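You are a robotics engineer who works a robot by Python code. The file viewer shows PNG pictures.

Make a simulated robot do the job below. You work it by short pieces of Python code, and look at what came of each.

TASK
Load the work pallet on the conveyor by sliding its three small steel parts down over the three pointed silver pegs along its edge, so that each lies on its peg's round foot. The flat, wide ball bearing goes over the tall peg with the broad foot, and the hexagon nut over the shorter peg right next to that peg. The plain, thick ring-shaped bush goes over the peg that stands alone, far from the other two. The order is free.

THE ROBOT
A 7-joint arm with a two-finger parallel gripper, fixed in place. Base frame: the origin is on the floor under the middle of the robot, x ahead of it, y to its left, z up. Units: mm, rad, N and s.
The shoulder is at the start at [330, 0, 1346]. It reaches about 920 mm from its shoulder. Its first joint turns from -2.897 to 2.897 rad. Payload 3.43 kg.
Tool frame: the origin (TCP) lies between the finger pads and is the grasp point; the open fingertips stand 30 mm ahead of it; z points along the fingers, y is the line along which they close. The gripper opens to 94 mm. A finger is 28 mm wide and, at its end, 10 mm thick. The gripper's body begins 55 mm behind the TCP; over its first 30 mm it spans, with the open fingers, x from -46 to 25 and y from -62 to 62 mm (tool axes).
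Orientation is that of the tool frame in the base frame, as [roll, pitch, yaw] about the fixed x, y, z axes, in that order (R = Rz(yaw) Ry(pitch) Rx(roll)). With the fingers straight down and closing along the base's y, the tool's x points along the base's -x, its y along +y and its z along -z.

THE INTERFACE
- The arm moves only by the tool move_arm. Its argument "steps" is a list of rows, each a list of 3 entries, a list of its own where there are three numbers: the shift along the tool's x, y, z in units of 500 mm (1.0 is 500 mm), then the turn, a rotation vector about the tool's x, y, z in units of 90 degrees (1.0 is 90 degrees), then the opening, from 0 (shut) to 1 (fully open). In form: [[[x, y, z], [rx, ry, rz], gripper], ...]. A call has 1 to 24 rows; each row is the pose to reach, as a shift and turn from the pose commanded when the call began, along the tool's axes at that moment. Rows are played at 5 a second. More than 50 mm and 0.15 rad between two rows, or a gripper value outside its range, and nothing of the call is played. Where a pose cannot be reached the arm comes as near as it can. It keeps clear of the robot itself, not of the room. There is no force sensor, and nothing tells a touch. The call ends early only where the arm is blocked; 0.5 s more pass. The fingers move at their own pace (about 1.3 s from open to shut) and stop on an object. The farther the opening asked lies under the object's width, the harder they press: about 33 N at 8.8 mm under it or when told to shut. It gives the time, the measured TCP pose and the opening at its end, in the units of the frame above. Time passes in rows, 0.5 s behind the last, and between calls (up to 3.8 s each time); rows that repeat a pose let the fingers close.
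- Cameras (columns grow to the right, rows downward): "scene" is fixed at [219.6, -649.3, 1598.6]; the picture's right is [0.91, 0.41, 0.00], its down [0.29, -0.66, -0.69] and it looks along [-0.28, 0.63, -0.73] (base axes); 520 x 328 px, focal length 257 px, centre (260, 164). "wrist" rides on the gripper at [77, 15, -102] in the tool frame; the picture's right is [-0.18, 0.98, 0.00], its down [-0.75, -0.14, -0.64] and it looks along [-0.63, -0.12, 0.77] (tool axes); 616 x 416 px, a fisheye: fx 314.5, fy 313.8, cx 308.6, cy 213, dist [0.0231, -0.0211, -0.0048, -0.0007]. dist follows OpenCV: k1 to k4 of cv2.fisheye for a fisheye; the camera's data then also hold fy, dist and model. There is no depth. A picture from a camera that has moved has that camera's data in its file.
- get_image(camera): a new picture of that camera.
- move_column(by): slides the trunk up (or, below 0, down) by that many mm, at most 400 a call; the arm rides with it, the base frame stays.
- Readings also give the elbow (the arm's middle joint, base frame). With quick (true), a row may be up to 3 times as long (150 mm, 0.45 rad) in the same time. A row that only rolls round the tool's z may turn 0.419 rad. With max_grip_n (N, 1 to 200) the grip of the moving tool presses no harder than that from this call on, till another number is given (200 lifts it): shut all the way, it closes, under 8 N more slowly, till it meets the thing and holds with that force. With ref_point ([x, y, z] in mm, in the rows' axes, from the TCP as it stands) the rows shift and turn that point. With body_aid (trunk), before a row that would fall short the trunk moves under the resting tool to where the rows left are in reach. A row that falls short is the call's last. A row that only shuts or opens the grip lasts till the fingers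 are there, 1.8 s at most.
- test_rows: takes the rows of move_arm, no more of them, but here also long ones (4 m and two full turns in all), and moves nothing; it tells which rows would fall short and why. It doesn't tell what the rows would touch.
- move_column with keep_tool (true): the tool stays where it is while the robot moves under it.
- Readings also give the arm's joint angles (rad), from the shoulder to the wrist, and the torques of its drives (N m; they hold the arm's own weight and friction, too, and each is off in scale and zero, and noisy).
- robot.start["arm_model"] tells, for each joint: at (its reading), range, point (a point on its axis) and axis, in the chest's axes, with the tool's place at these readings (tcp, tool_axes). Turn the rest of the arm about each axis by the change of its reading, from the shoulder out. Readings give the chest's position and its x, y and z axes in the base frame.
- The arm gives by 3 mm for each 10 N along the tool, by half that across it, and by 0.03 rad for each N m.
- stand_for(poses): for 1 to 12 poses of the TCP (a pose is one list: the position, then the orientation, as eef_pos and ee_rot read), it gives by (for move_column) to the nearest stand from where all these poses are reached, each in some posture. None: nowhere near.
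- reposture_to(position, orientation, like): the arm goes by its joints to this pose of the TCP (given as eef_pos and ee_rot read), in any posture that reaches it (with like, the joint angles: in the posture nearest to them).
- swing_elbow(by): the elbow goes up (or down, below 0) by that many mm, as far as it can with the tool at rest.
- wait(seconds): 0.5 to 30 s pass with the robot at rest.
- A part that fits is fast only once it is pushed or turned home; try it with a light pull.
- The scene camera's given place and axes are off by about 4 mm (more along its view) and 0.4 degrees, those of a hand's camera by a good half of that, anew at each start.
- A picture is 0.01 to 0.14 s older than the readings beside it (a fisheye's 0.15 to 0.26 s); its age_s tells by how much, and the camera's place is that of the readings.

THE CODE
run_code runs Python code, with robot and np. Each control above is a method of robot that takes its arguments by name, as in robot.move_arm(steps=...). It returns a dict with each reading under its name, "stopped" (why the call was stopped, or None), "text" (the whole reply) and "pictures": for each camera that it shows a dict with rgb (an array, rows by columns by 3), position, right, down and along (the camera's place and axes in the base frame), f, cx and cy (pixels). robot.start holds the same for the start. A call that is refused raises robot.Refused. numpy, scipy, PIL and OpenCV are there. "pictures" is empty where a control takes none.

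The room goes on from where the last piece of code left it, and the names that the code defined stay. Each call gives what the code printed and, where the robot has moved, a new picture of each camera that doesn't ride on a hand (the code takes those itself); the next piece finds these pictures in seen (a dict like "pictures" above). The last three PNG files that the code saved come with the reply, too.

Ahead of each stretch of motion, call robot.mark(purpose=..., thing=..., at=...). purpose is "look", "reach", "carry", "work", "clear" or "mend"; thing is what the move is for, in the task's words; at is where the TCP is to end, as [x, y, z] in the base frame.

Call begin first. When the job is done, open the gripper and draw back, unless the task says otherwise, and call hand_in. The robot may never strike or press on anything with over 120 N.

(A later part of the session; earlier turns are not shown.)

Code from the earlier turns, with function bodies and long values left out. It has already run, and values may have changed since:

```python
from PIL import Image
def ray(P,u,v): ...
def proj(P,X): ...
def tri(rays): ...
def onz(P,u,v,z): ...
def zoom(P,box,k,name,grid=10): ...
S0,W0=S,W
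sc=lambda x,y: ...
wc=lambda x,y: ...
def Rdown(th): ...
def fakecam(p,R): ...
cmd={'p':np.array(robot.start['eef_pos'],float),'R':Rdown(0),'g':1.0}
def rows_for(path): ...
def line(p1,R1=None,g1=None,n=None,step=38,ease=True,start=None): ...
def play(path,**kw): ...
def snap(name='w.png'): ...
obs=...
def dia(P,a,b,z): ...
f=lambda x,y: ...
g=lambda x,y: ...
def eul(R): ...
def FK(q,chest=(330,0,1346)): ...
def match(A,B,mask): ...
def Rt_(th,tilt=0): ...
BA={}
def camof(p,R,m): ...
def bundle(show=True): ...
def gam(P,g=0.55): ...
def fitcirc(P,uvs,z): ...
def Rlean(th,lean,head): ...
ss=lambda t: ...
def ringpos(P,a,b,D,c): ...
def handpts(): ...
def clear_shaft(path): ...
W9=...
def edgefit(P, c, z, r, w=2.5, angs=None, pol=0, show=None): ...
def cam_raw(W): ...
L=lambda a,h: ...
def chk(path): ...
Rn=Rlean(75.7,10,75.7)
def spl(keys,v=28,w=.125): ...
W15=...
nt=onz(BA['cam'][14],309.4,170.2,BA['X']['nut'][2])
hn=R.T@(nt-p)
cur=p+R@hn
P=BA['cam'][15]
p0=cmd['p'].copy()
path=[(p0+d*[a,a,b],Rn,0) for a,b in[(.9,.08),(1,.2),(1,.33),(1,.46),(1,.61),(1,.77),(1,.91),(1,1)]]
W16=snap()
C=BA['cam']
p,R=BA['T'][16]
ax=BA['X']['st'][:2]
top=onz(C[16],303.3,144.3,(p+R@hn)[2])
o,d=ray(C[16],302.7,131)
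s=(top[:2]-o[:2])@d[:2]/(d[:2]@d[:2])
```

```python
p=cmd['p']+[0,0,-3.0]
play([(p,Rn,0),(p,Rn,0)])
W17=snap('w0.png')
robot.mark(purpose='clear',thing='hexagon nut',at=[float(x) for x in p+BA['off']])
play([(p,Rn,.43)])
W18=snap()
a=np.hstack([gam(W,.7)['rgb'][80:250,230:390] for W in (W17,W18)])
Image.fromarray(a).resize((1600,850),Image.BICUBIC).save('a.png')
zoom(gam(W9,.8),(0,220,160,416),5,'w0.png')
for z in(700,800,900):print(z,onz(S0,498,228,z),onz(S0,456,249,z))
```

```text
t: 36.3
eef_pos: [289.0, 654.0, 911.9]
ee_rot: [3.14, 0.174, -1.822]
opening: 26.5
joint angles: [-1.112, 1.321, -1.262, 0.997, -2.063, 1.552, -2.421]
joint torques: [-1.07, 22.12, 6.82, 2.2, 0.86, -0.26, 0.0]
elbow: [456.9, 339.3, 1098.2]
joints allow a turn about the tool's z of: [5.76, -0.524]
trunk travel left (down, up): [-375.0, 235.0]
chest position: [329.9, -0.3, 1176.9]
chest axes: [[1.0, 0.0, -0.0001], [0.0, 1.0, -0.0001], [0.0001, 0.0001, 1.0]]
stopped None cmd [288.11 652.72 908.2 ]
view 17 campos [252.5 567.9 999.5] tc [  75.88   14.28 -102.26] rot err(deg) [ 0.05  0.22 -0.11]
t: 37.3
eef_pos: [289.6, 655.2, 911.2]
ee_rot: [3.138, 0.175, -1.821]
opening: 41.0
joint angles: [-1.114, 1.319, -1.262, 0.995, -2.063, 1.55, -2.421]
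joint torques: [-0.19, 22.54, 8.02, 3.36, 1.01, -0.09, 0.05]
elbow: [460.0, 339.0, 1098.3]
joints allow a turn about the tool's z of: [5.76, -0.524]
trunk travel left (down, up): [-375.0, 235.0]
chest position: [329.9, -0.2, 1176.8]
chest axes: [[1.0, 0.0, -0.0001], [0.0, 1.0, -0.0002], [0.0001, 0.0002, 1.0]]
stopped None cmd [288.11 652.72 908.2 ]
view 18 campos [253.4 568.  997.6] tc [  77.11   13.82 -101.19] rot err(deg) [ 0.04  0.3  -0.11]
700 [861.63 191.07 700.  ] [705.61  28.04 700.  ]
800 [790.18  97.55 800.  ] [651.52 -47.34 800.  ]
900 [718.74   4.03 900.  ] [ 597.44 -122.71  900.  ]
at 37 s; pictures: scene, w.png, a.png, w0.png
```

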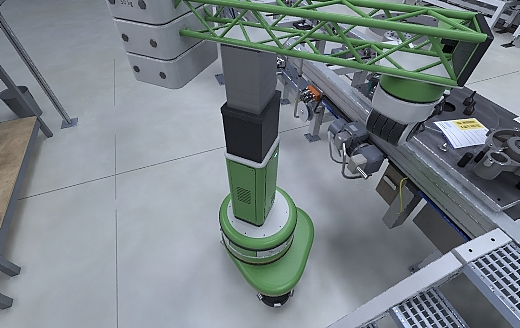

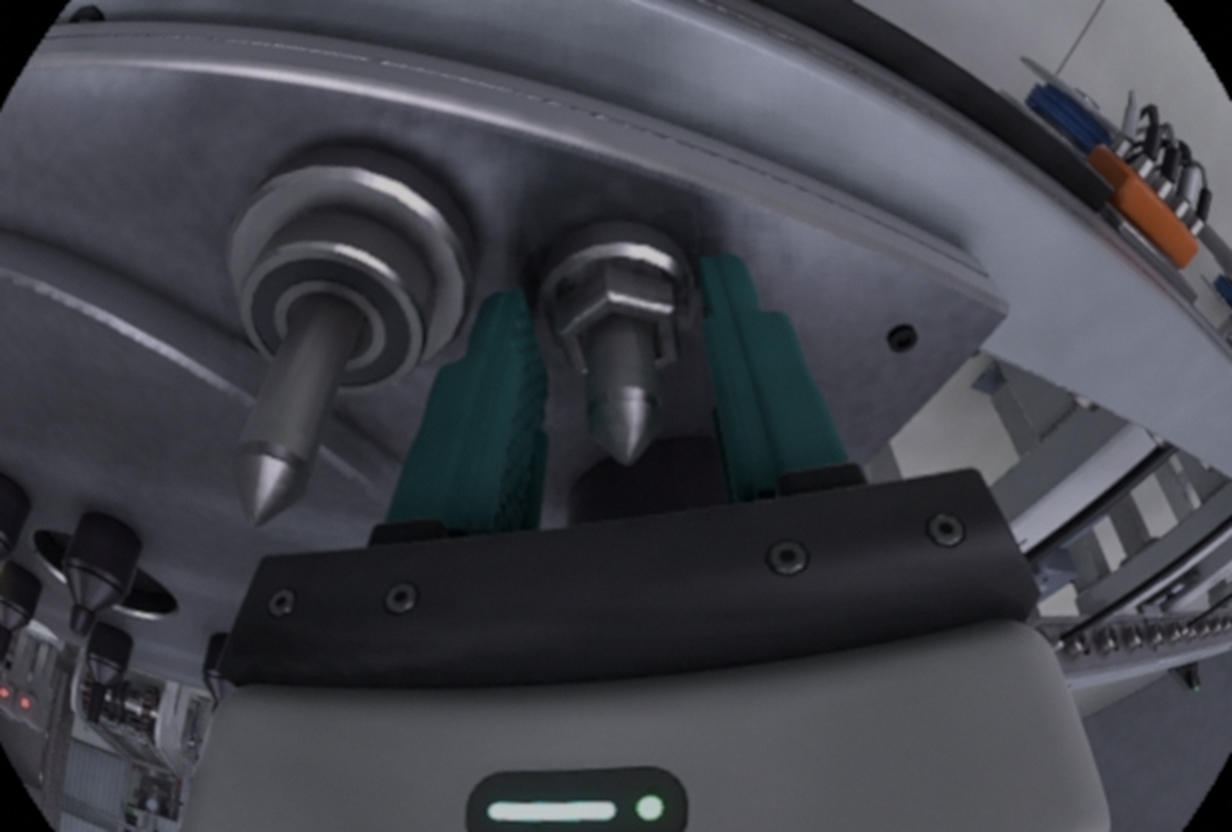

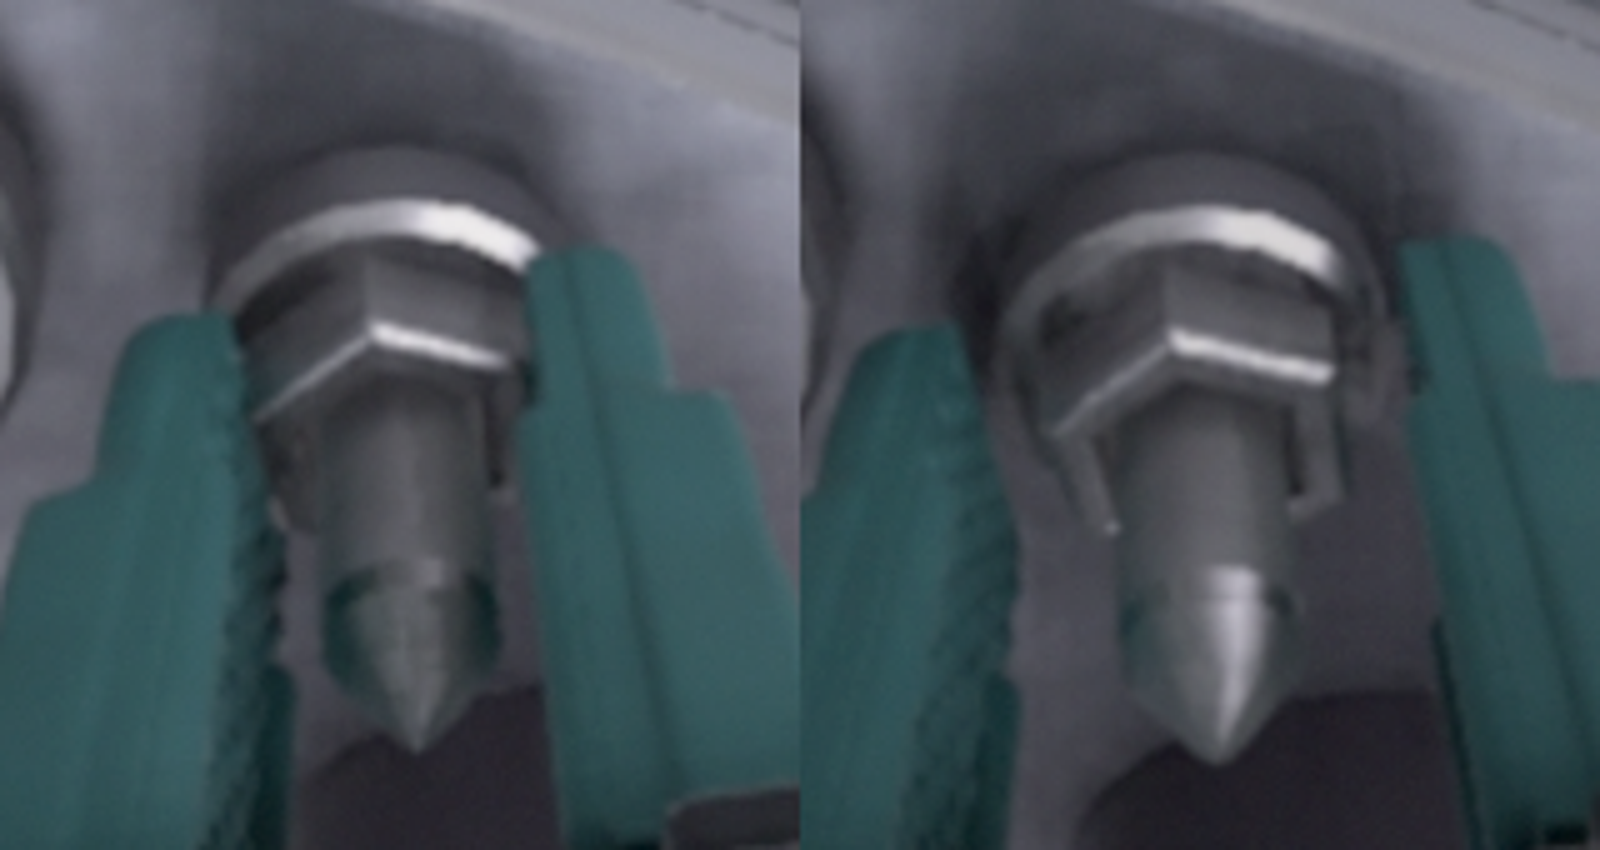

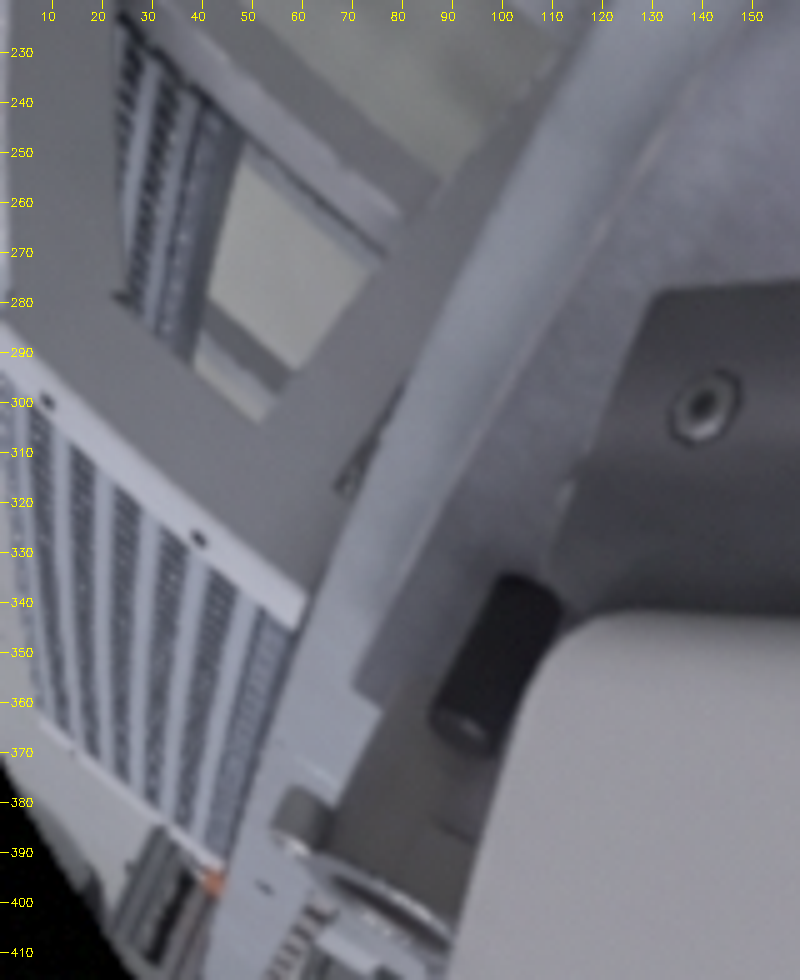

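```python
print('steps',tri([ray(BA['cam'][9],9.3,300),ray(S0,470.3,250.5)]),tri([ray(BA['cam'][9],39.3,327.3),ray(S0,493,239.7)]))
a=cmd['p']+BA['off'];b=BA['X']['bush'];l=L(10,75.7)
keys=[(0,*a,75.7,*l),(.15,a[0],a[1]-.5,a[2]+42,75.7,*l),(.3,a[0]+12,a[1]-8,988,75.7,*l),(.45,352,622,999,74,*L(9,75)),(.75,485,572,988,64,*L(3,70)),(.9,b[0]-8,b[1]+2,970,60.5,*L(.3,70)),(1,b[0],b[1],950,60,0,0)]
pp=spl(keys,v=30);path=[(p,R,.43 if (p+BA['off'])[0]<345 else .62) for p,R in pp]
for q in path:print(q[0]+BA['off']+33*q[1][:,2],q[2])
if chk(path):
    robot.mark(purpose='reach',thing='bush',at=[float(b[0]),float(b[1]),917.0])
    play(path);W19=snap()
    print(proj(cam_raw(W19),b))
    zoom(gam(W19,.8),(240,80,400,210),7,'a.png')
```

```text
steps (array([680.21, -54.64, 829.67]), [3.76, 3.76]) (array([749.2 ,  15.25, 830.75]), [2.69, 2.69])
[291.41 660.53 892.6 ] 0.43
[291.41 660.09 920.49] 0.43
[297.58 656.08 947.12] 0.43
[317.33 644.95 961.47] 0.43
[341.93 632.41 965.86] 0.43
[367.35 620.72 966.17] 0.62
[393.13 609.85 964.97] 0.62
[419.04 599.4  963.06] 0.62
[445.01 589.22 960.55] 0.62
[470.95 579.23 957.33] 0.62
[496.67 569.37 952.65] 0.62
[521.26 560.02 943.56] 0.62
[535.55 555.47 927.8 ] 0.62
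[537.93 554.85 917.  ] 0.62
step 27.891883781669588 rot 0.04477365999630181
[ 17.  17.  19.  25.  29.  36.  48.  66.  87. 110. 135. 160. 174. 177.] every row is in reach
t: 40.5
eef_pos: [536.7, 553.3, 947.7]
ee_rot: [3.138, 0.004, -2.093]
opening: 57.9
joint angles: [-0.588, 1.374, -1.326, 1.178, -1.848, 1.71, -2.47]
joint torques: [-1.2, 21.37, 8.48, 2.16, 1.07, 0.03, 0.07]
elbow: [613.2, 233.2, 1117.4]
joints allow a turn about the tool's z of: [5.585, -0.524]
trunk travel left (down, up): [-375.0, 235.0]
chest position: [330.2, 0.2, 1180.1]
chest axes: [[1.0, 0.0, -0.0002], [0.0, 1.0, -0.0002], [0.0002, 0.0002, 1.0]]
stopped None cmd [536.05 552.53 947.05]
view 19 campos [ 487.5  493.  1051.1] tc [  76.48   12.59 -103.63] rot err(deg) [ 0.23  0.01 -0.07]
[[313.27 146.28]]
at 40 s; pictures: scene, w.png, a.png
```

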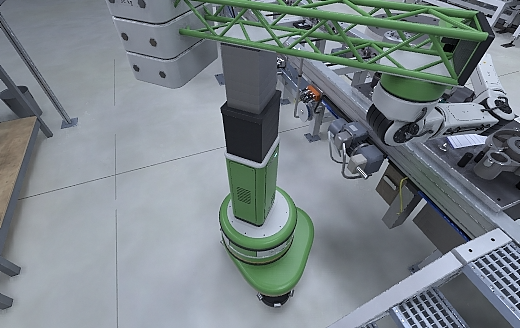

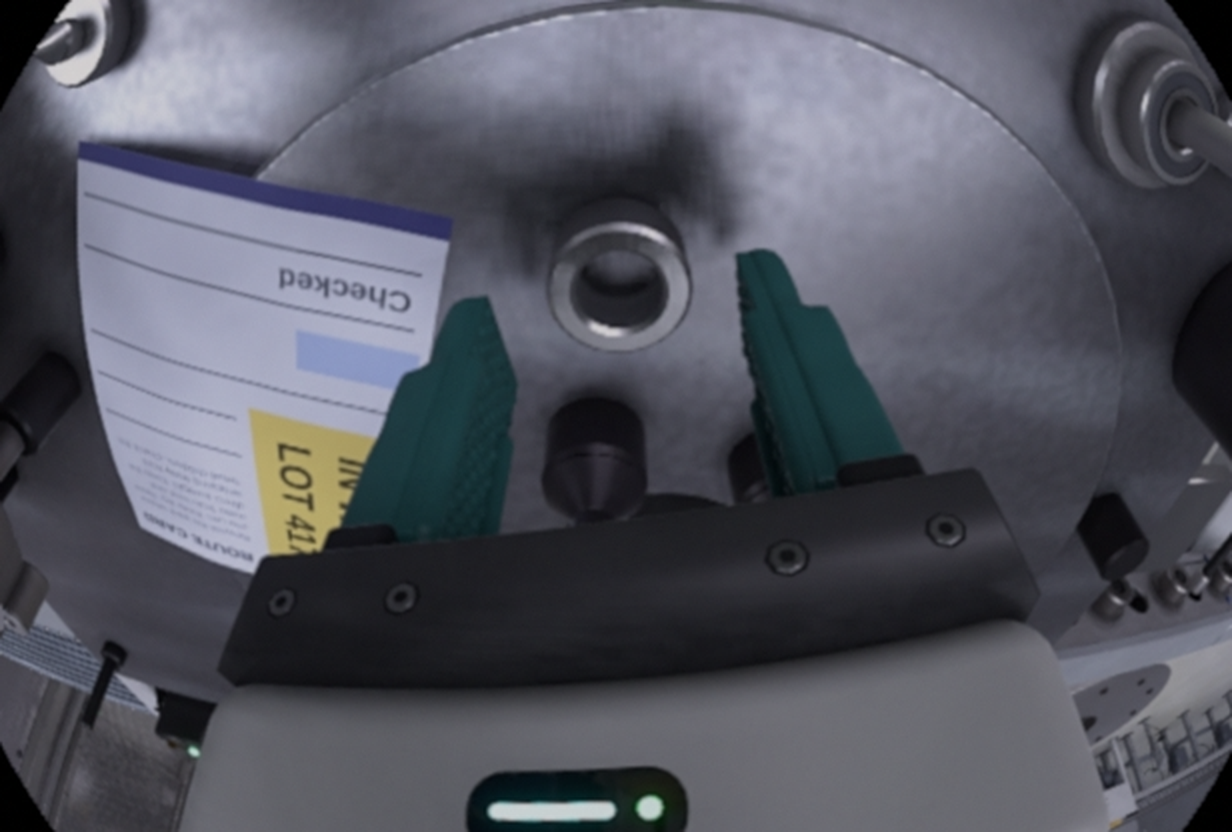

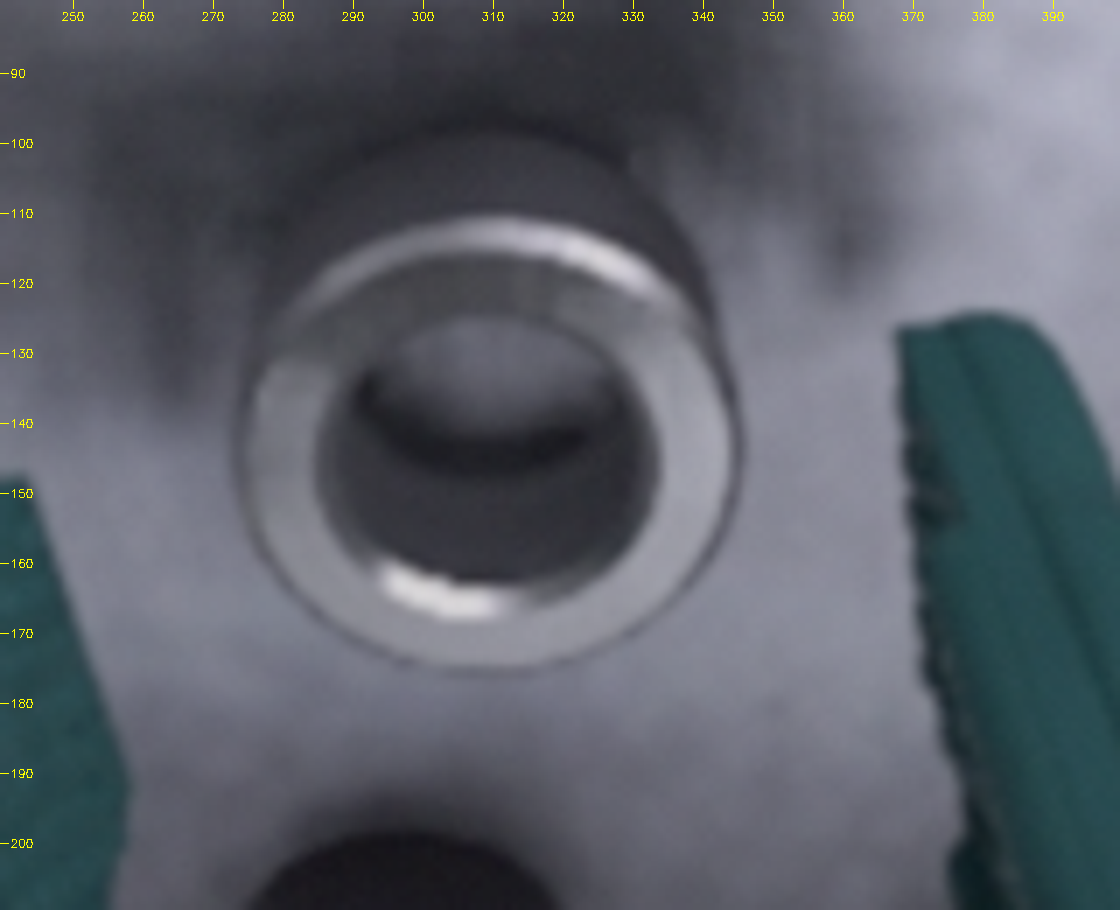

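```python
obs['bush'][19]=(309.4,146.4);obs['paperB'][19]=(226,109.5);obs['paperA'][19]=(39.3,71);W19['usecmd']=True
bundle(False)
p,R=BA['T'][19];b=BA['X']['bush'];d=np.r_[b[:2],917.3]-p;print(p,b,d,BA['X']['paperA'])
Rb=Rdown(60);p0=cmd['p'].copy()
path=[(p0+d*[a,a,c],Rb,.62) for a,c in[(.7,.3),(1,.72),(1,.94),(1,1)]]
path+=[(path[-1][0],Rb,0)]
play(path);W20=snap()
zoom(gam(W20,.8),(240,100,400,250),7,'a.png')
zoom(gam(W19,1),(5,0,95,85),10,'b.png')
```

```text
[537.71 553.77 949.08] [538.22 554.81 901.86] [  0.51   1.04 -31.78] [650.35 379.57 865.54]
t: 42.5
eef_pos: [536.7, 555.4, 918.9]
ee_rot: [-3.14, 0.001, -2.095]
opening: 39.5
joint angles: [-0.595, 1.339, -1.358, 1.152, -1.873, 1.665, -2.484]
joint torques: [-0.82, 22.44, 8.91, 2.61, 1.25, 0.01, 0.06]
elbow: [610.7, 232.1, 1104.3]
joints allow a turn about the tool's z of: [5.585, -0.524]
trunk travel left (down, up): [-375.0, 235.0]
chest position: [330.2, 0.2, 1180.1]
chest axes: [[1.0, 0.0, -0.0002], [0.0, 1.0, -0.0002], [0.0002, 0.0002, 1.0]]
stopped None cmd [536.56 553.57 915.27]
view 20 campos [ 486.3  496.  1019.7] tc [  76.5    13.66 -100.94] rot err(deg) [ 0.06 -0.1  -0.14]
at 43 s; pictures: scene, w.png, a.png, b.png
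```

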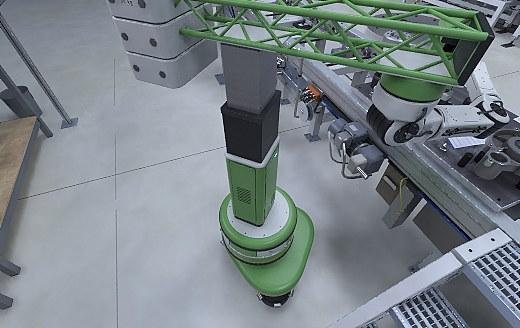

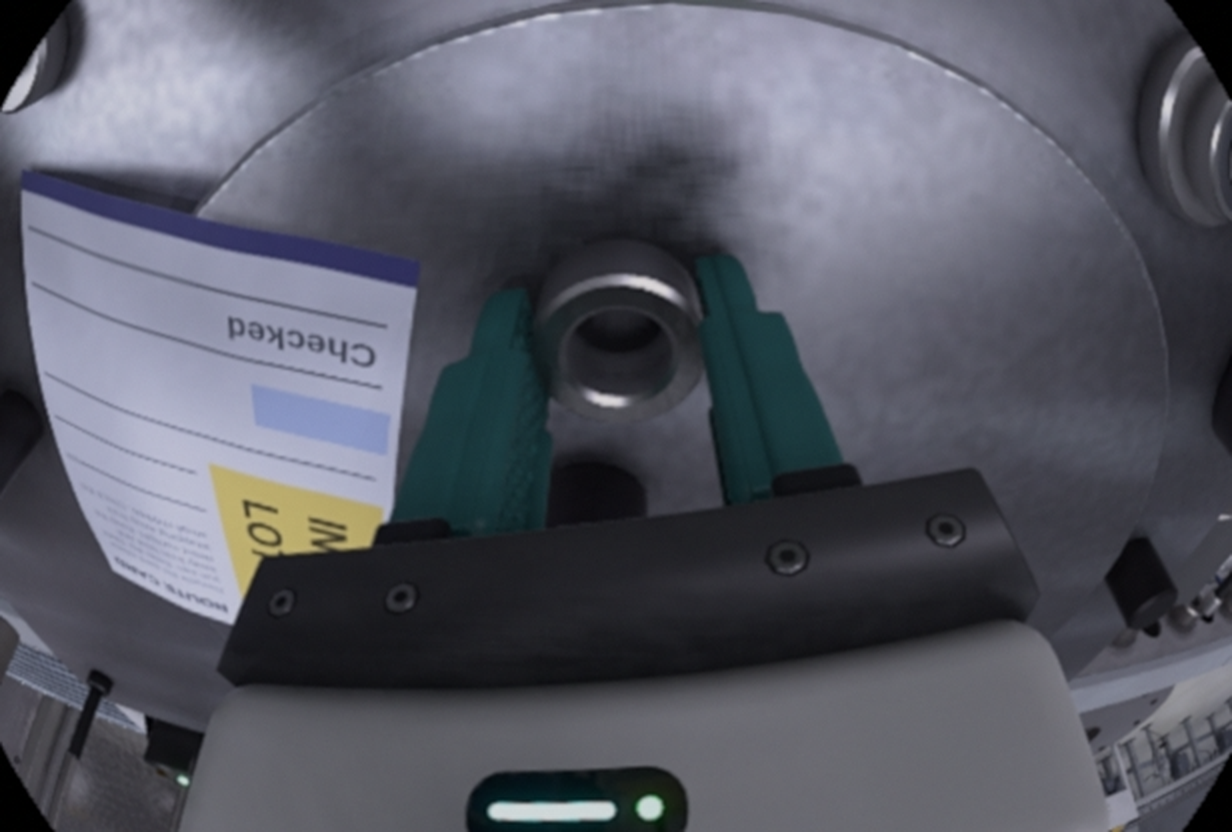

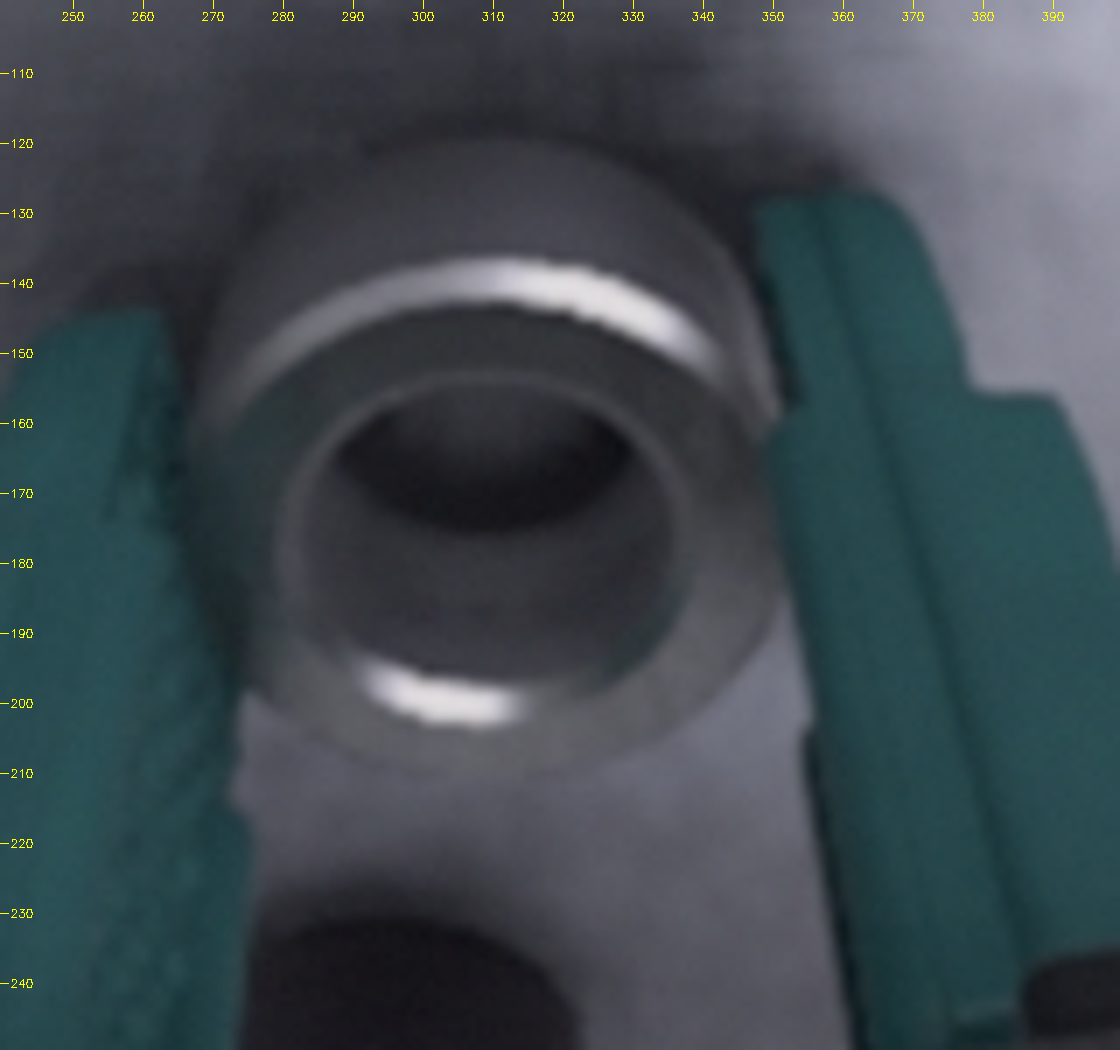

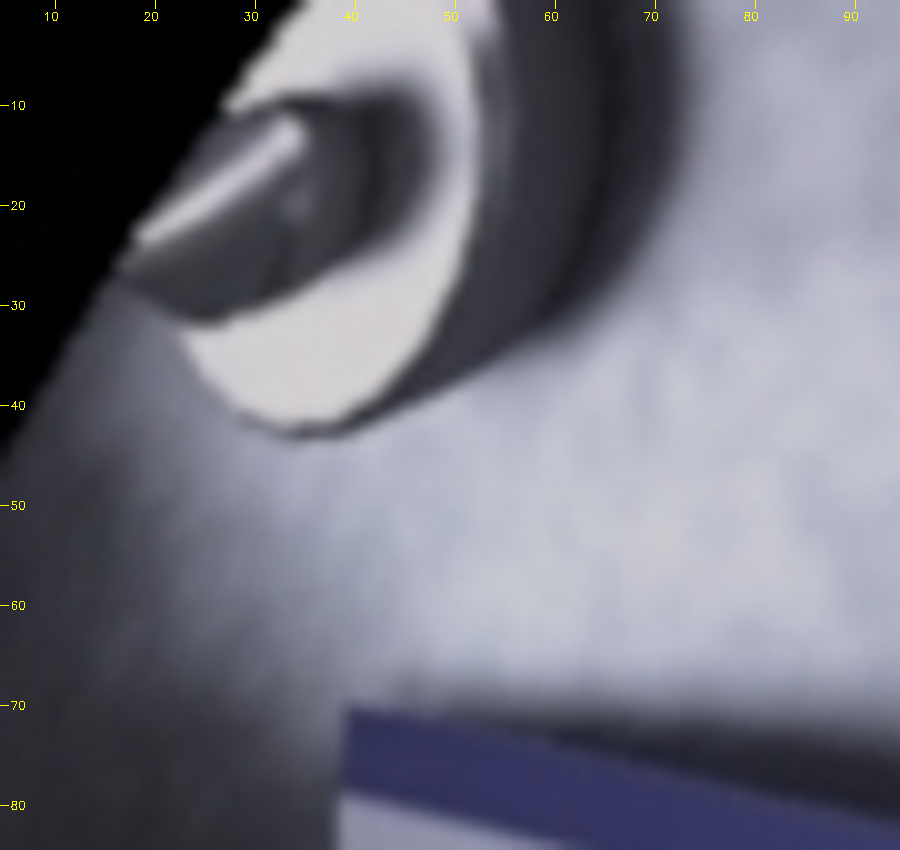

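```python
obs['paperB'][20]=(209.7,131.3);obs['paperA'][20]=(11,85.5);W20['usecmd']=True
bundle(False);C=BA['cam']
p,R=BA['T'][20];bt=onz(C[20],308.7,178.8,BA['X']['bush'][2]);hs=R.T@(bt-p);print(p,bt,hs,BA['X']['paperA'])
for z in(872,876,880,884):
    print(z,fitcirc(C[1],[(29.5,75),(31.5,66.5),(38,62.3),(44,65.5),(48.3,74),(48.5,83),(45,88.8),(39.5,90.6),(33.5,87.5)],z),fitcirc(C[19],[(23,33.5),(27,39.5),(35,42.3),(43,38),(49,29),(52,17),(52,7)],z))
print('post',tri([ray(C[9],94,365),ray(S0,469,154.3)]))
lp=fitcirc(C[19],[(23,33.5),(27,39.5),(35,42.3),(43,38),(49,29),(52,17),(52,7)],877)[0];print(lp)
a=cmd['p']+BA['off'];e=np.r_[lp,950]-Rb@hs
keys=[(0,*a,60,0,0),(.15,a[0]+1,a[1]-3,a[2]+27,60,0,0),(.35,a[0]+17,a[1]-45,972,59,0,0),(.65,590,412,980,56,0,0),(.87,e[0]-1.5,e[1]+4,975,55,0,0),(1,*e,55,0,0)]
path=[(p,R,0) for p,R in spl(keys,v=28)]
for q in path:print(q[0]+BA['off']+q[1]@hs)
if chk(path):
    robot.mark(purpose='carry',thing='bush',at=[float(e[0]),float(e[1]),912.0])
    play(path);W21=snap()
    print(proj(cam_raw(W21),np.r_[lp,877]))
    zoom(gam(W21,.8),(240,50,400,220),7,'a.png')
```

```text
[537.56 555.68 917.76] [538.72 556.51 901.86] [-1.27 -0.58 15.9 ] [648.02 380.69 868.19]
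872 (array([615.13, 356.83]), np.float64(18.54371019220064)) (array([613.09, 356.35]), np.float64(18.589290469027954))
876 (array([611.56, 359.23]), np.float64(18.290809289051477)) (array([610.29, 359.39]), np.float64(18.176374450349797))
880 (array([607.98, 361.63]), np.float64(18.0379083859063)) (array([607.5 , 362.42]), np.float64(17.76345843166214))
884 (array([604.41, 364.04]), np.float64(17.785007482777548)) (array([604.7 , 365.46]), np.float64(17.350542412986957))
post (array([658.58, 301.  , 923.86]), [1.59, 1.59])
[609.59 360.15]
[539.7  555.84 914.99]
[542.77 547.46 938.16]
[550.67 526.93 951.15]
[559.34 503.7  957.39]
[567.89 479.68 960.32]
[576.32 455.53 962.35]
[584.73 431.32 963.69]
[593.16 407.09 964.03]
[601.56 382.9  962.61]
[608.2  363.93 959.01]
[609.66 360.05 950.  ]
step 25.643950302853902 rot 0.013644119201047373
[177. 185. 204. 226. 249. 273. 296. 320. 345. 364. 368.] every row is in reach
t: 45.1
eef_pos: [608.4, 358.7, 964.3]
ee_rot: [-3.14, 0.004, -2.179]
opening: 39.4
joint angles: [-0.016, 1.429, -1.468, 1.763, -1.695, 1.698, -2.342]
joint torques: [-0.75, 17.81, 9.58, 0.93, 1.26, 0.0, 0.12]
elbow: [696.5, 41.3, 1132.9]
joints allow a turn about the tool's z of: [5.411, -0.524]
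trunk travel left (down, up): [-375.0, 235.0]
chest position: [331.3, -0.5, 1179.8]
chest axes: [[1.0, 0.0, -0.0002], [0.0, 1.0, -0.0001], [0.0002, 0.0001, 1.0]]
stopped None cmd [606.67 357.21 963.08]
view 21 campos [ 553.3  304.2 1066.6] tc [  76.06   13.67 -102.46] rot err(deg) [ 0.01 -0.17  0.02]
[[311.12 116.63]]
at 45 s; pictures: scene, w.png, a.png
```

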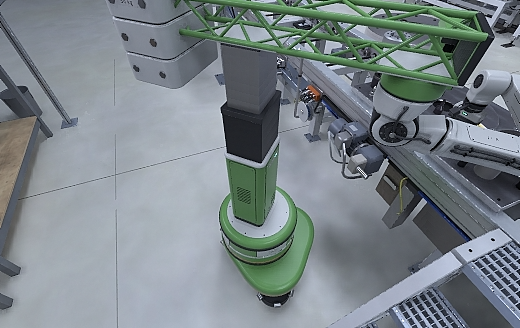

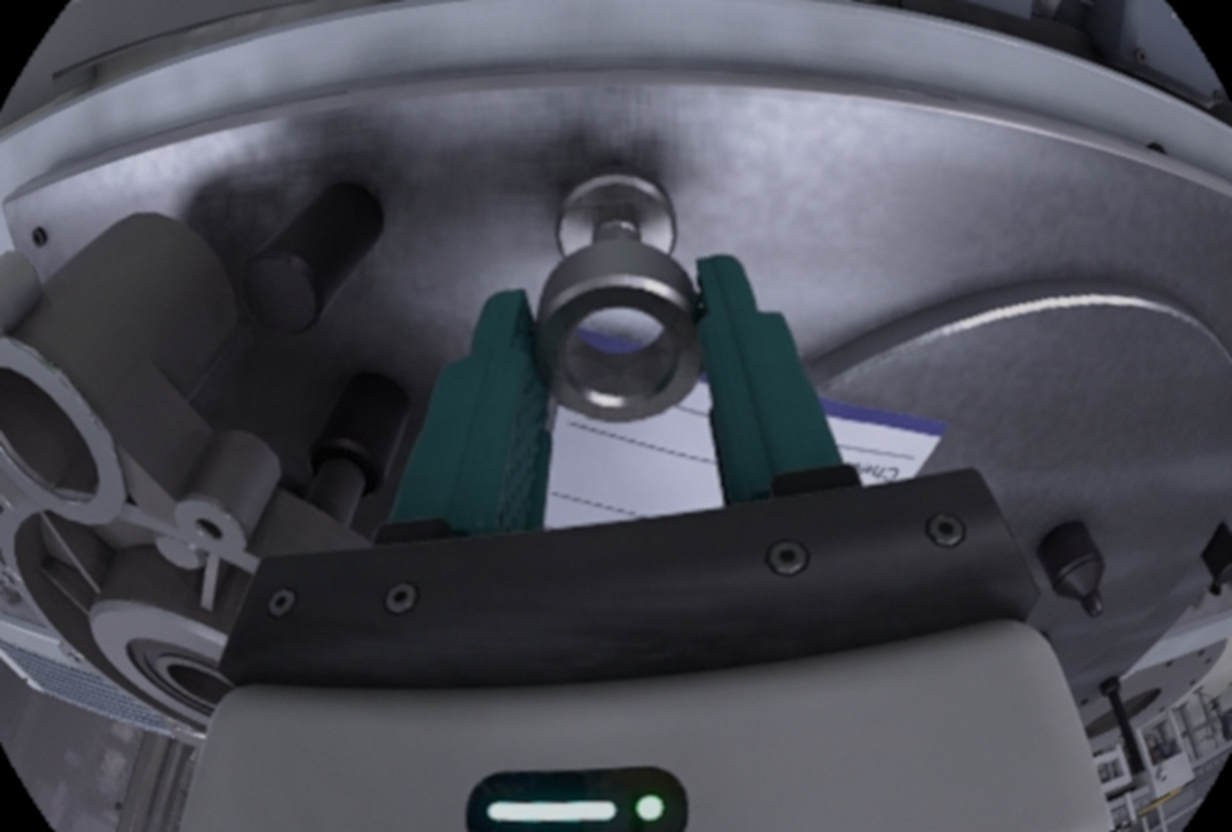

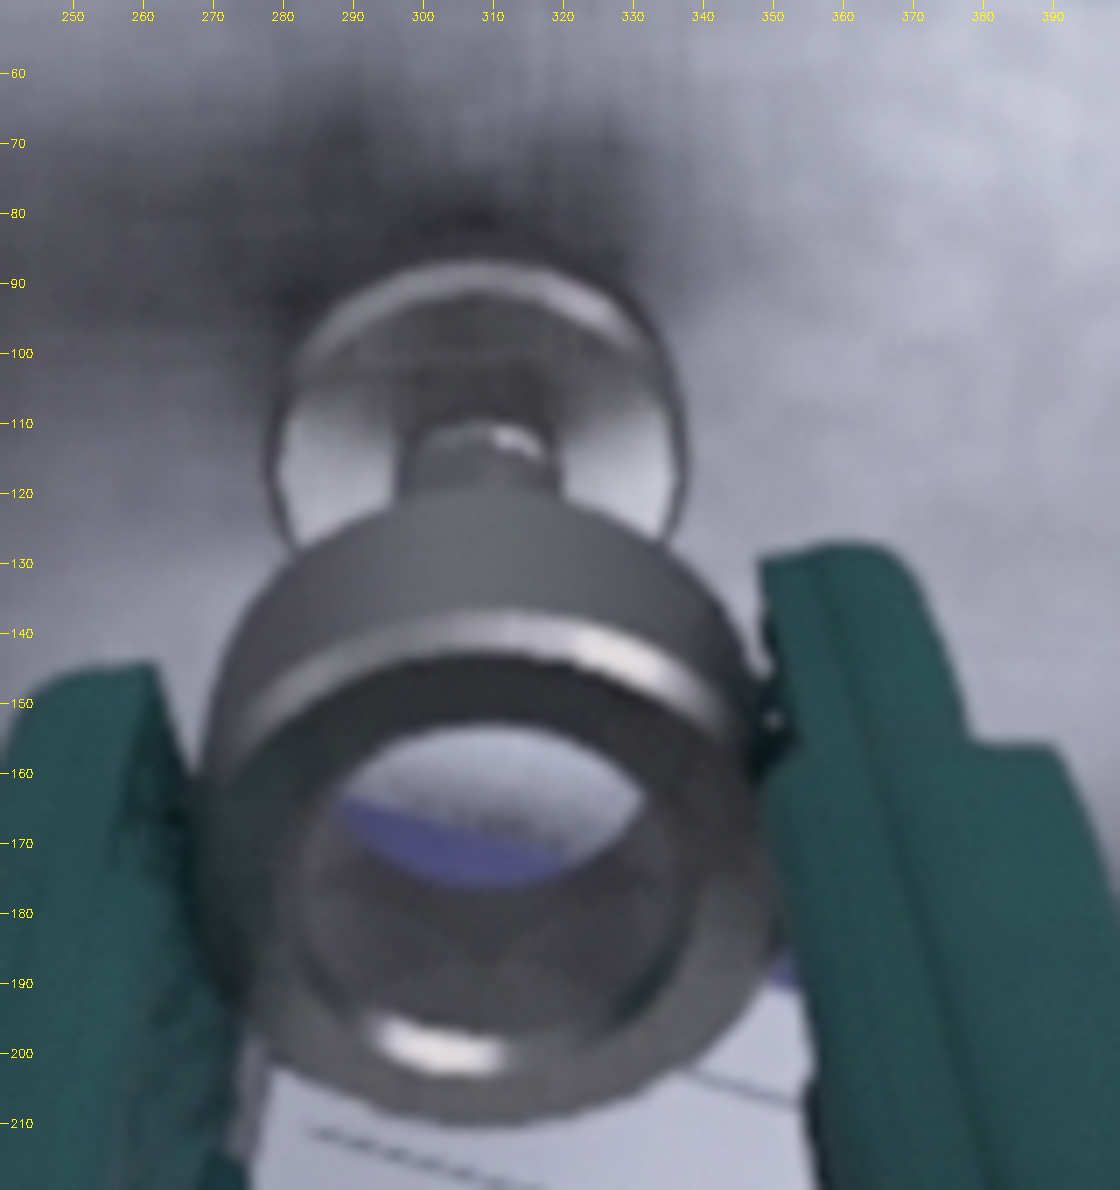

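```python
C=BA['cam']
e1=[(29.5,75),(31.5,66.5),(38,62.3),(44,65.5),(48.3,74),(48.5,83),(45,88.8),(39.5,90.6),(33.5,87.5)]
e19=[(23,33.5),(27,39.5),(35,42.3),(43,38),(49,29),(52,17),(52,7)]
e21=[(281.8,127),(279.3,117),(283,105),(293,95.5),(308,91.5),(321,94.5),(332,103.5),(336,116),(334,126.5)]
P=cam_raw(W21)
obs['lf']={k:tuple(proj(Q,np.r_[fitcirc(Q,e,878)[0],878])[0]) for k,Q,e in[(1,C[1],e1),(19,C[19],e19),(21,P,e21)]}
obs['paperB'][21]=(473.3,211.5);W21['usecmd']=True
bundle(False);C=BA['cam']
lf=BA['X']['lf'];p,R=BA['T'][21];cur=p+R@hs;print('foot',lf,'tcp',p,'bush top',cur,fitcirc(C[21],e21,lf[2]))
print('post',tri([ray(C[9],94,365),ray(C[21],141,146)]))
top=onz(C[21],308.7,137,cur[2]-1.5);o,d=ray(C[21],308.7,119.3);s=(top[:2]-o[:2])@d[:2]/(d[:2]@d[:2]);print('bush bottom',o+d*s)
```

```text
foot [610.47 359.81 876.81] tcp [608.56 358.97 964.84] bush top [609.8  359.68 948.95] (array([610.61, 359.85]), np.float64(18.34296191530099))
post (array([675.78, 287.18, 917.04]), [0.1, 0.1])
bush bottom [595.21 345.32 928.29]
at 45 s; pictures: none, as the robot has not moved
```

```python
d=np.r_[lf[:2]-cur[:2],-52.2];p0=cmd['p'].copy();Rl=cmd['R']
path=[(p0+d*[a,a,b],Rl,0) for a,b in[(.9,.12),(1,.32),(1,.53),(1,.72),(1,.87),(1,.96),(1,1)]]
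play(path);W22=snap()
zoom(gam(W22,.7),(240,80,400,240),7,'a.png')
```

```text
t: 46.9
eef_pos: [607.9, 359.3, 912.9]
ee_rot: [-3.14, 0.002, -2.179]
opening: 39.4
joint angles: [-0.009, 1.361, -1.532, 1.752, -1.773, 1.644, -2.356]
joint torques: [-1.23, 17.34, 9.79, 2.2, 1.13, -0.02, 0.06]
elbow: [695.5, 38.2, 1103.7]
joints allow a turn about the tool's z of: [5.411, -0.524]
trunk travel left (down, up): [-375.0, 235.0]
chest position: [330.5, 1.1, 1177.6]
chest axes: [[1.0, 0.0, -0.0002], [0.0, 1.0, -0.0001], [0.0002, 0.0001, 1.0]]
stopped None cmd [607.34 357.33 910.88]
view 22 campos [ 553.   304.3 1015.9] tc [  76.37   13.53 -103.13] rot err(deg) [ 0.07 -0.06  0.08]
at 47 s; pictures: scene, w.png, a.png
```

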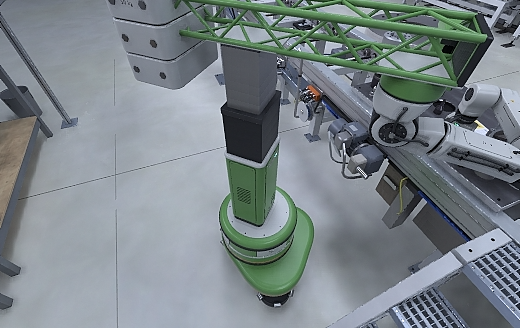

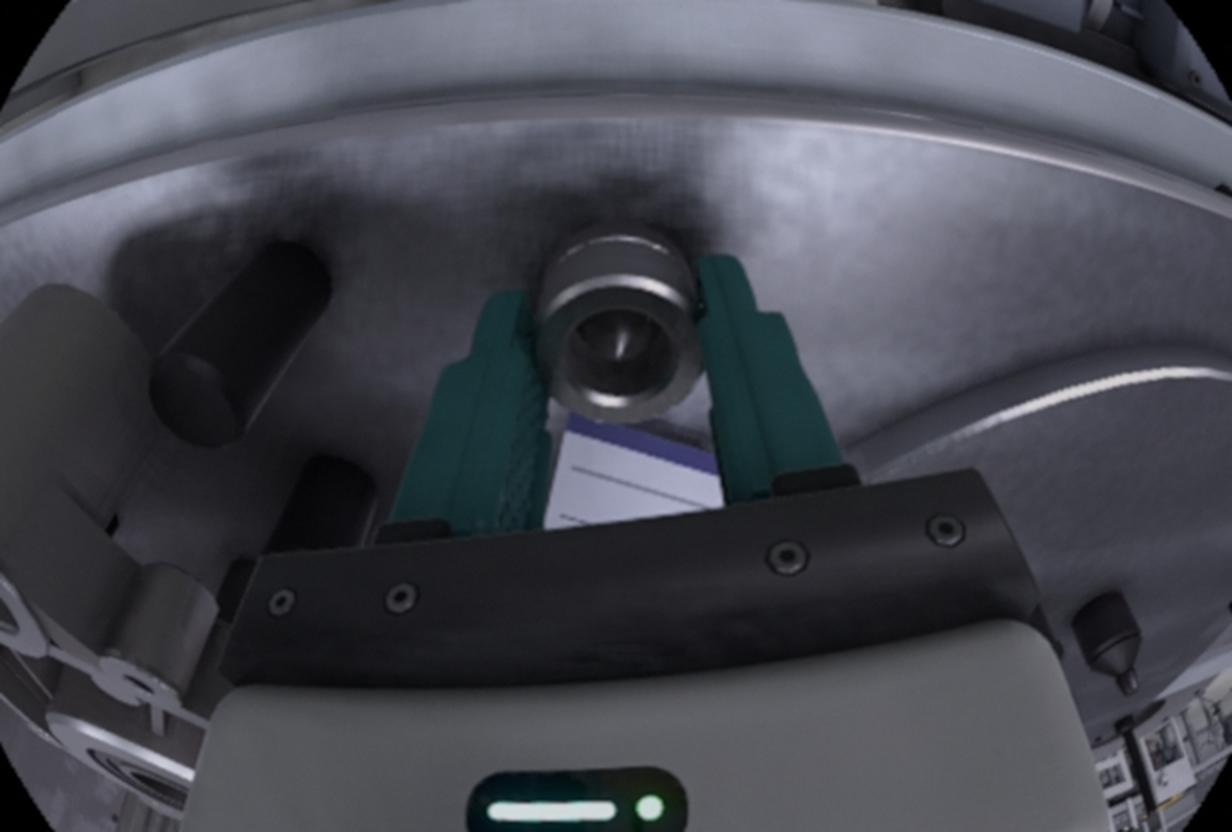

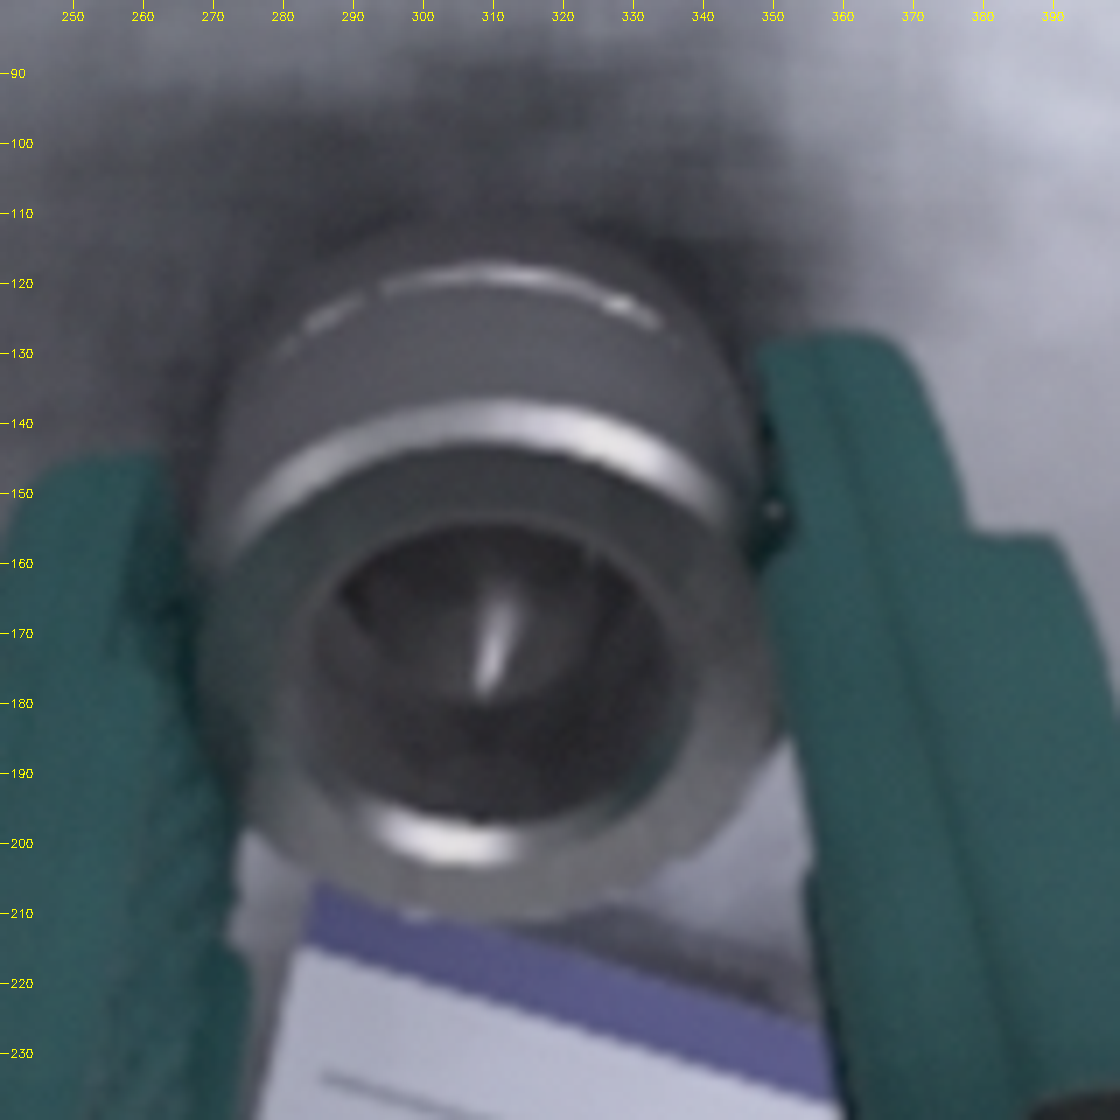

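```python
p=cmd['p']+[0,0,-1.3]
play([(p,Rl,0)])
robot.mark(purpose='clear',thing='bush',at=[545,400,1075])
a=p+BA['off']
keys=[(0,*a,55,0,0),(.25,a[0],a[1],a[2]+45,55,0,0),(.6,a[0]-20,a[1]+12,1020,55,0,0),(1,545,400,1075,55,0,0)]
pp=spl(keys,v=32)
path=[(p,Rl,.6),(p,Rl,.6)]+[(q,R,.6 if (q+BA['off'])[2]<965 else 1.0) for q,R in pp]
if chk(path):
    play(path);W23=snap()
    P=cam_raw(W23);print(proj(P,[lf,BA['X']['tf'],BA['X']['sf']]))
```

```text
t: 47.4
eef_pos: [608.2, 359.0, 912.7]
ee_rot: [-3.14, 0.002, -2.179]
opening: 39.4
joint angles: [-0.007, 1.361, -1.534, 1.751, -1.773, 1.644, -2.358]
joint torques: [-0.14, 16.82, 8.45, 1.48, 0.87, 0.23, 0.13]
elbow: [691.8, 41.1, 1103.3]
joints allow a turn about the tool's z of: [5.411, -0.524]
trunk travel left (down, up): [-375.0, 235.0]
chest position: [330.4, 1.1, 1177.8]
chest axes: [[1.0, 0.0001, -0.0001], [-0.0001, 1.0, -0.0001], [0.0001, 0.0001, 1.0]]
stopped None cmd [607.34 357.33 909.58]
step 28.26268934165239 rot 0.0
[368. 368. 368. 368. 363. 352. 339. 321. 305. 297.] every row is in reach
t: 50.2
eef_pos: [543.7, 400.4, 1074.7]
ee_rot: [-3.14, 0.004, -2.179]
opening: 94.3
joint angles: [-0.19, 1.677, -1.403, 1.726, -1.442, 1.717, -2.171]
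joint torques: [-0.18, 17.79, 9.44, -1.25, 1.19, 0.11, 0.09]
elbow: [683.5, 106.2, 1225.5]
joints allow a turn about the tool's z of: [5.236, -0.698]
trunk travel left (down, up): [-375.0, 235.0]
chest position: [330.4, 1.4, 1181.1]
chest axes: [[1.0, -0.0001, -0.0002], [0.0001, 1.0, -0.0001], [0.0002, 0.0001, 1.0]]
stopped None cmd [ 543.17  397.92 1072.29]
view 23 campos [ 489.9  345.4 1175.3] tc [  75.4    12.47 -100.99] rot err(deg) [ 0.23 -0.2  -0.01]
[[233.66  91.09]
 [551.63 108.91]
 [586.68 110.31]]
at 50 s; pictures: scene, w.png
```

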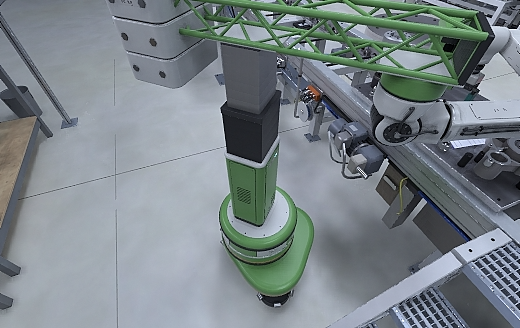

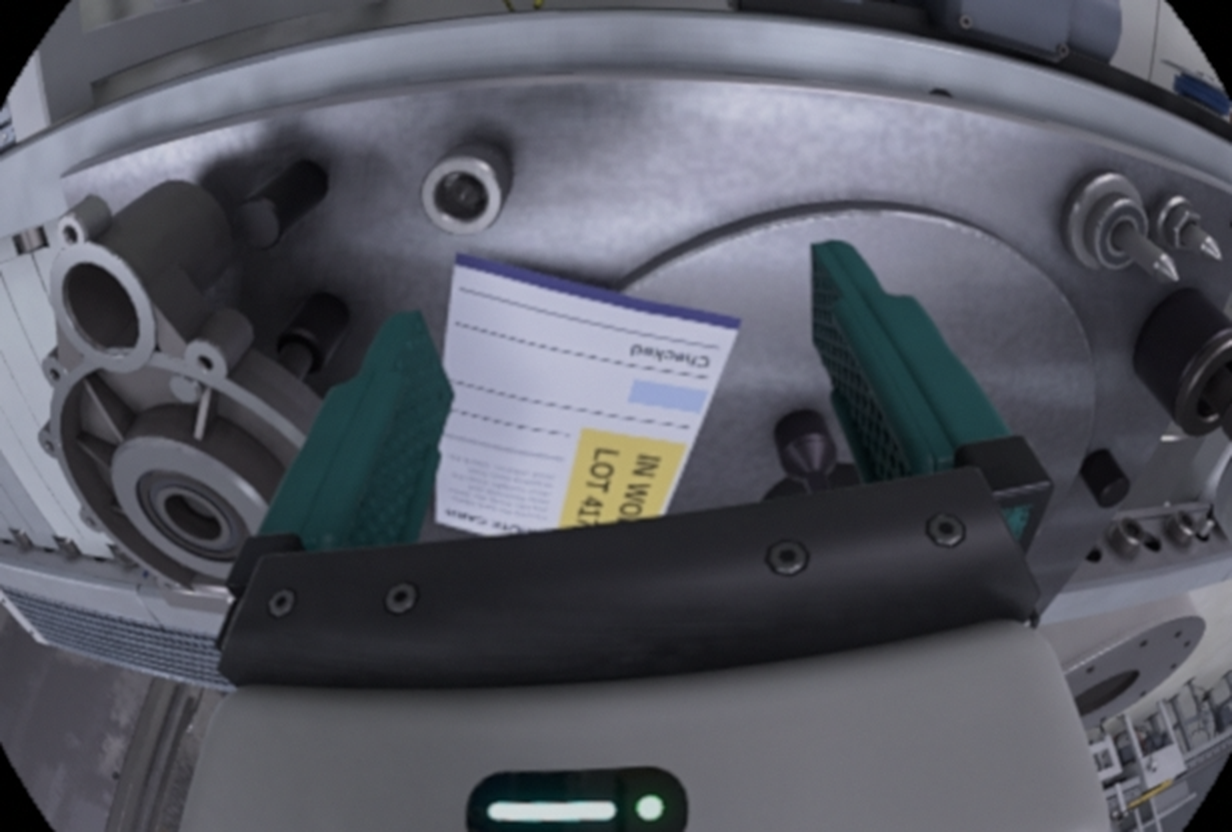

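```python
Wf=robot.get_image(camera='wrist')['pictures']['wrist']
zoom(gam(Wf,.85),(520,70,616,150),12,'a.png')
zoom(gam(Wf,.85),(195,55,275,130),12,'b.png')
P=cam_raw(W23);print('bush top expected',proj(P,np.r_[lf[:2],896.5]),'card corner',onz(P,370,159.5,883),BA['X']['paperB'])
```

```text
bush top expected [[229.4   97.68]] card corner [566.42 514.06 883.  ] [565.77 512.57 881.62]
at 50 s; pictures: a.png, b.png
```

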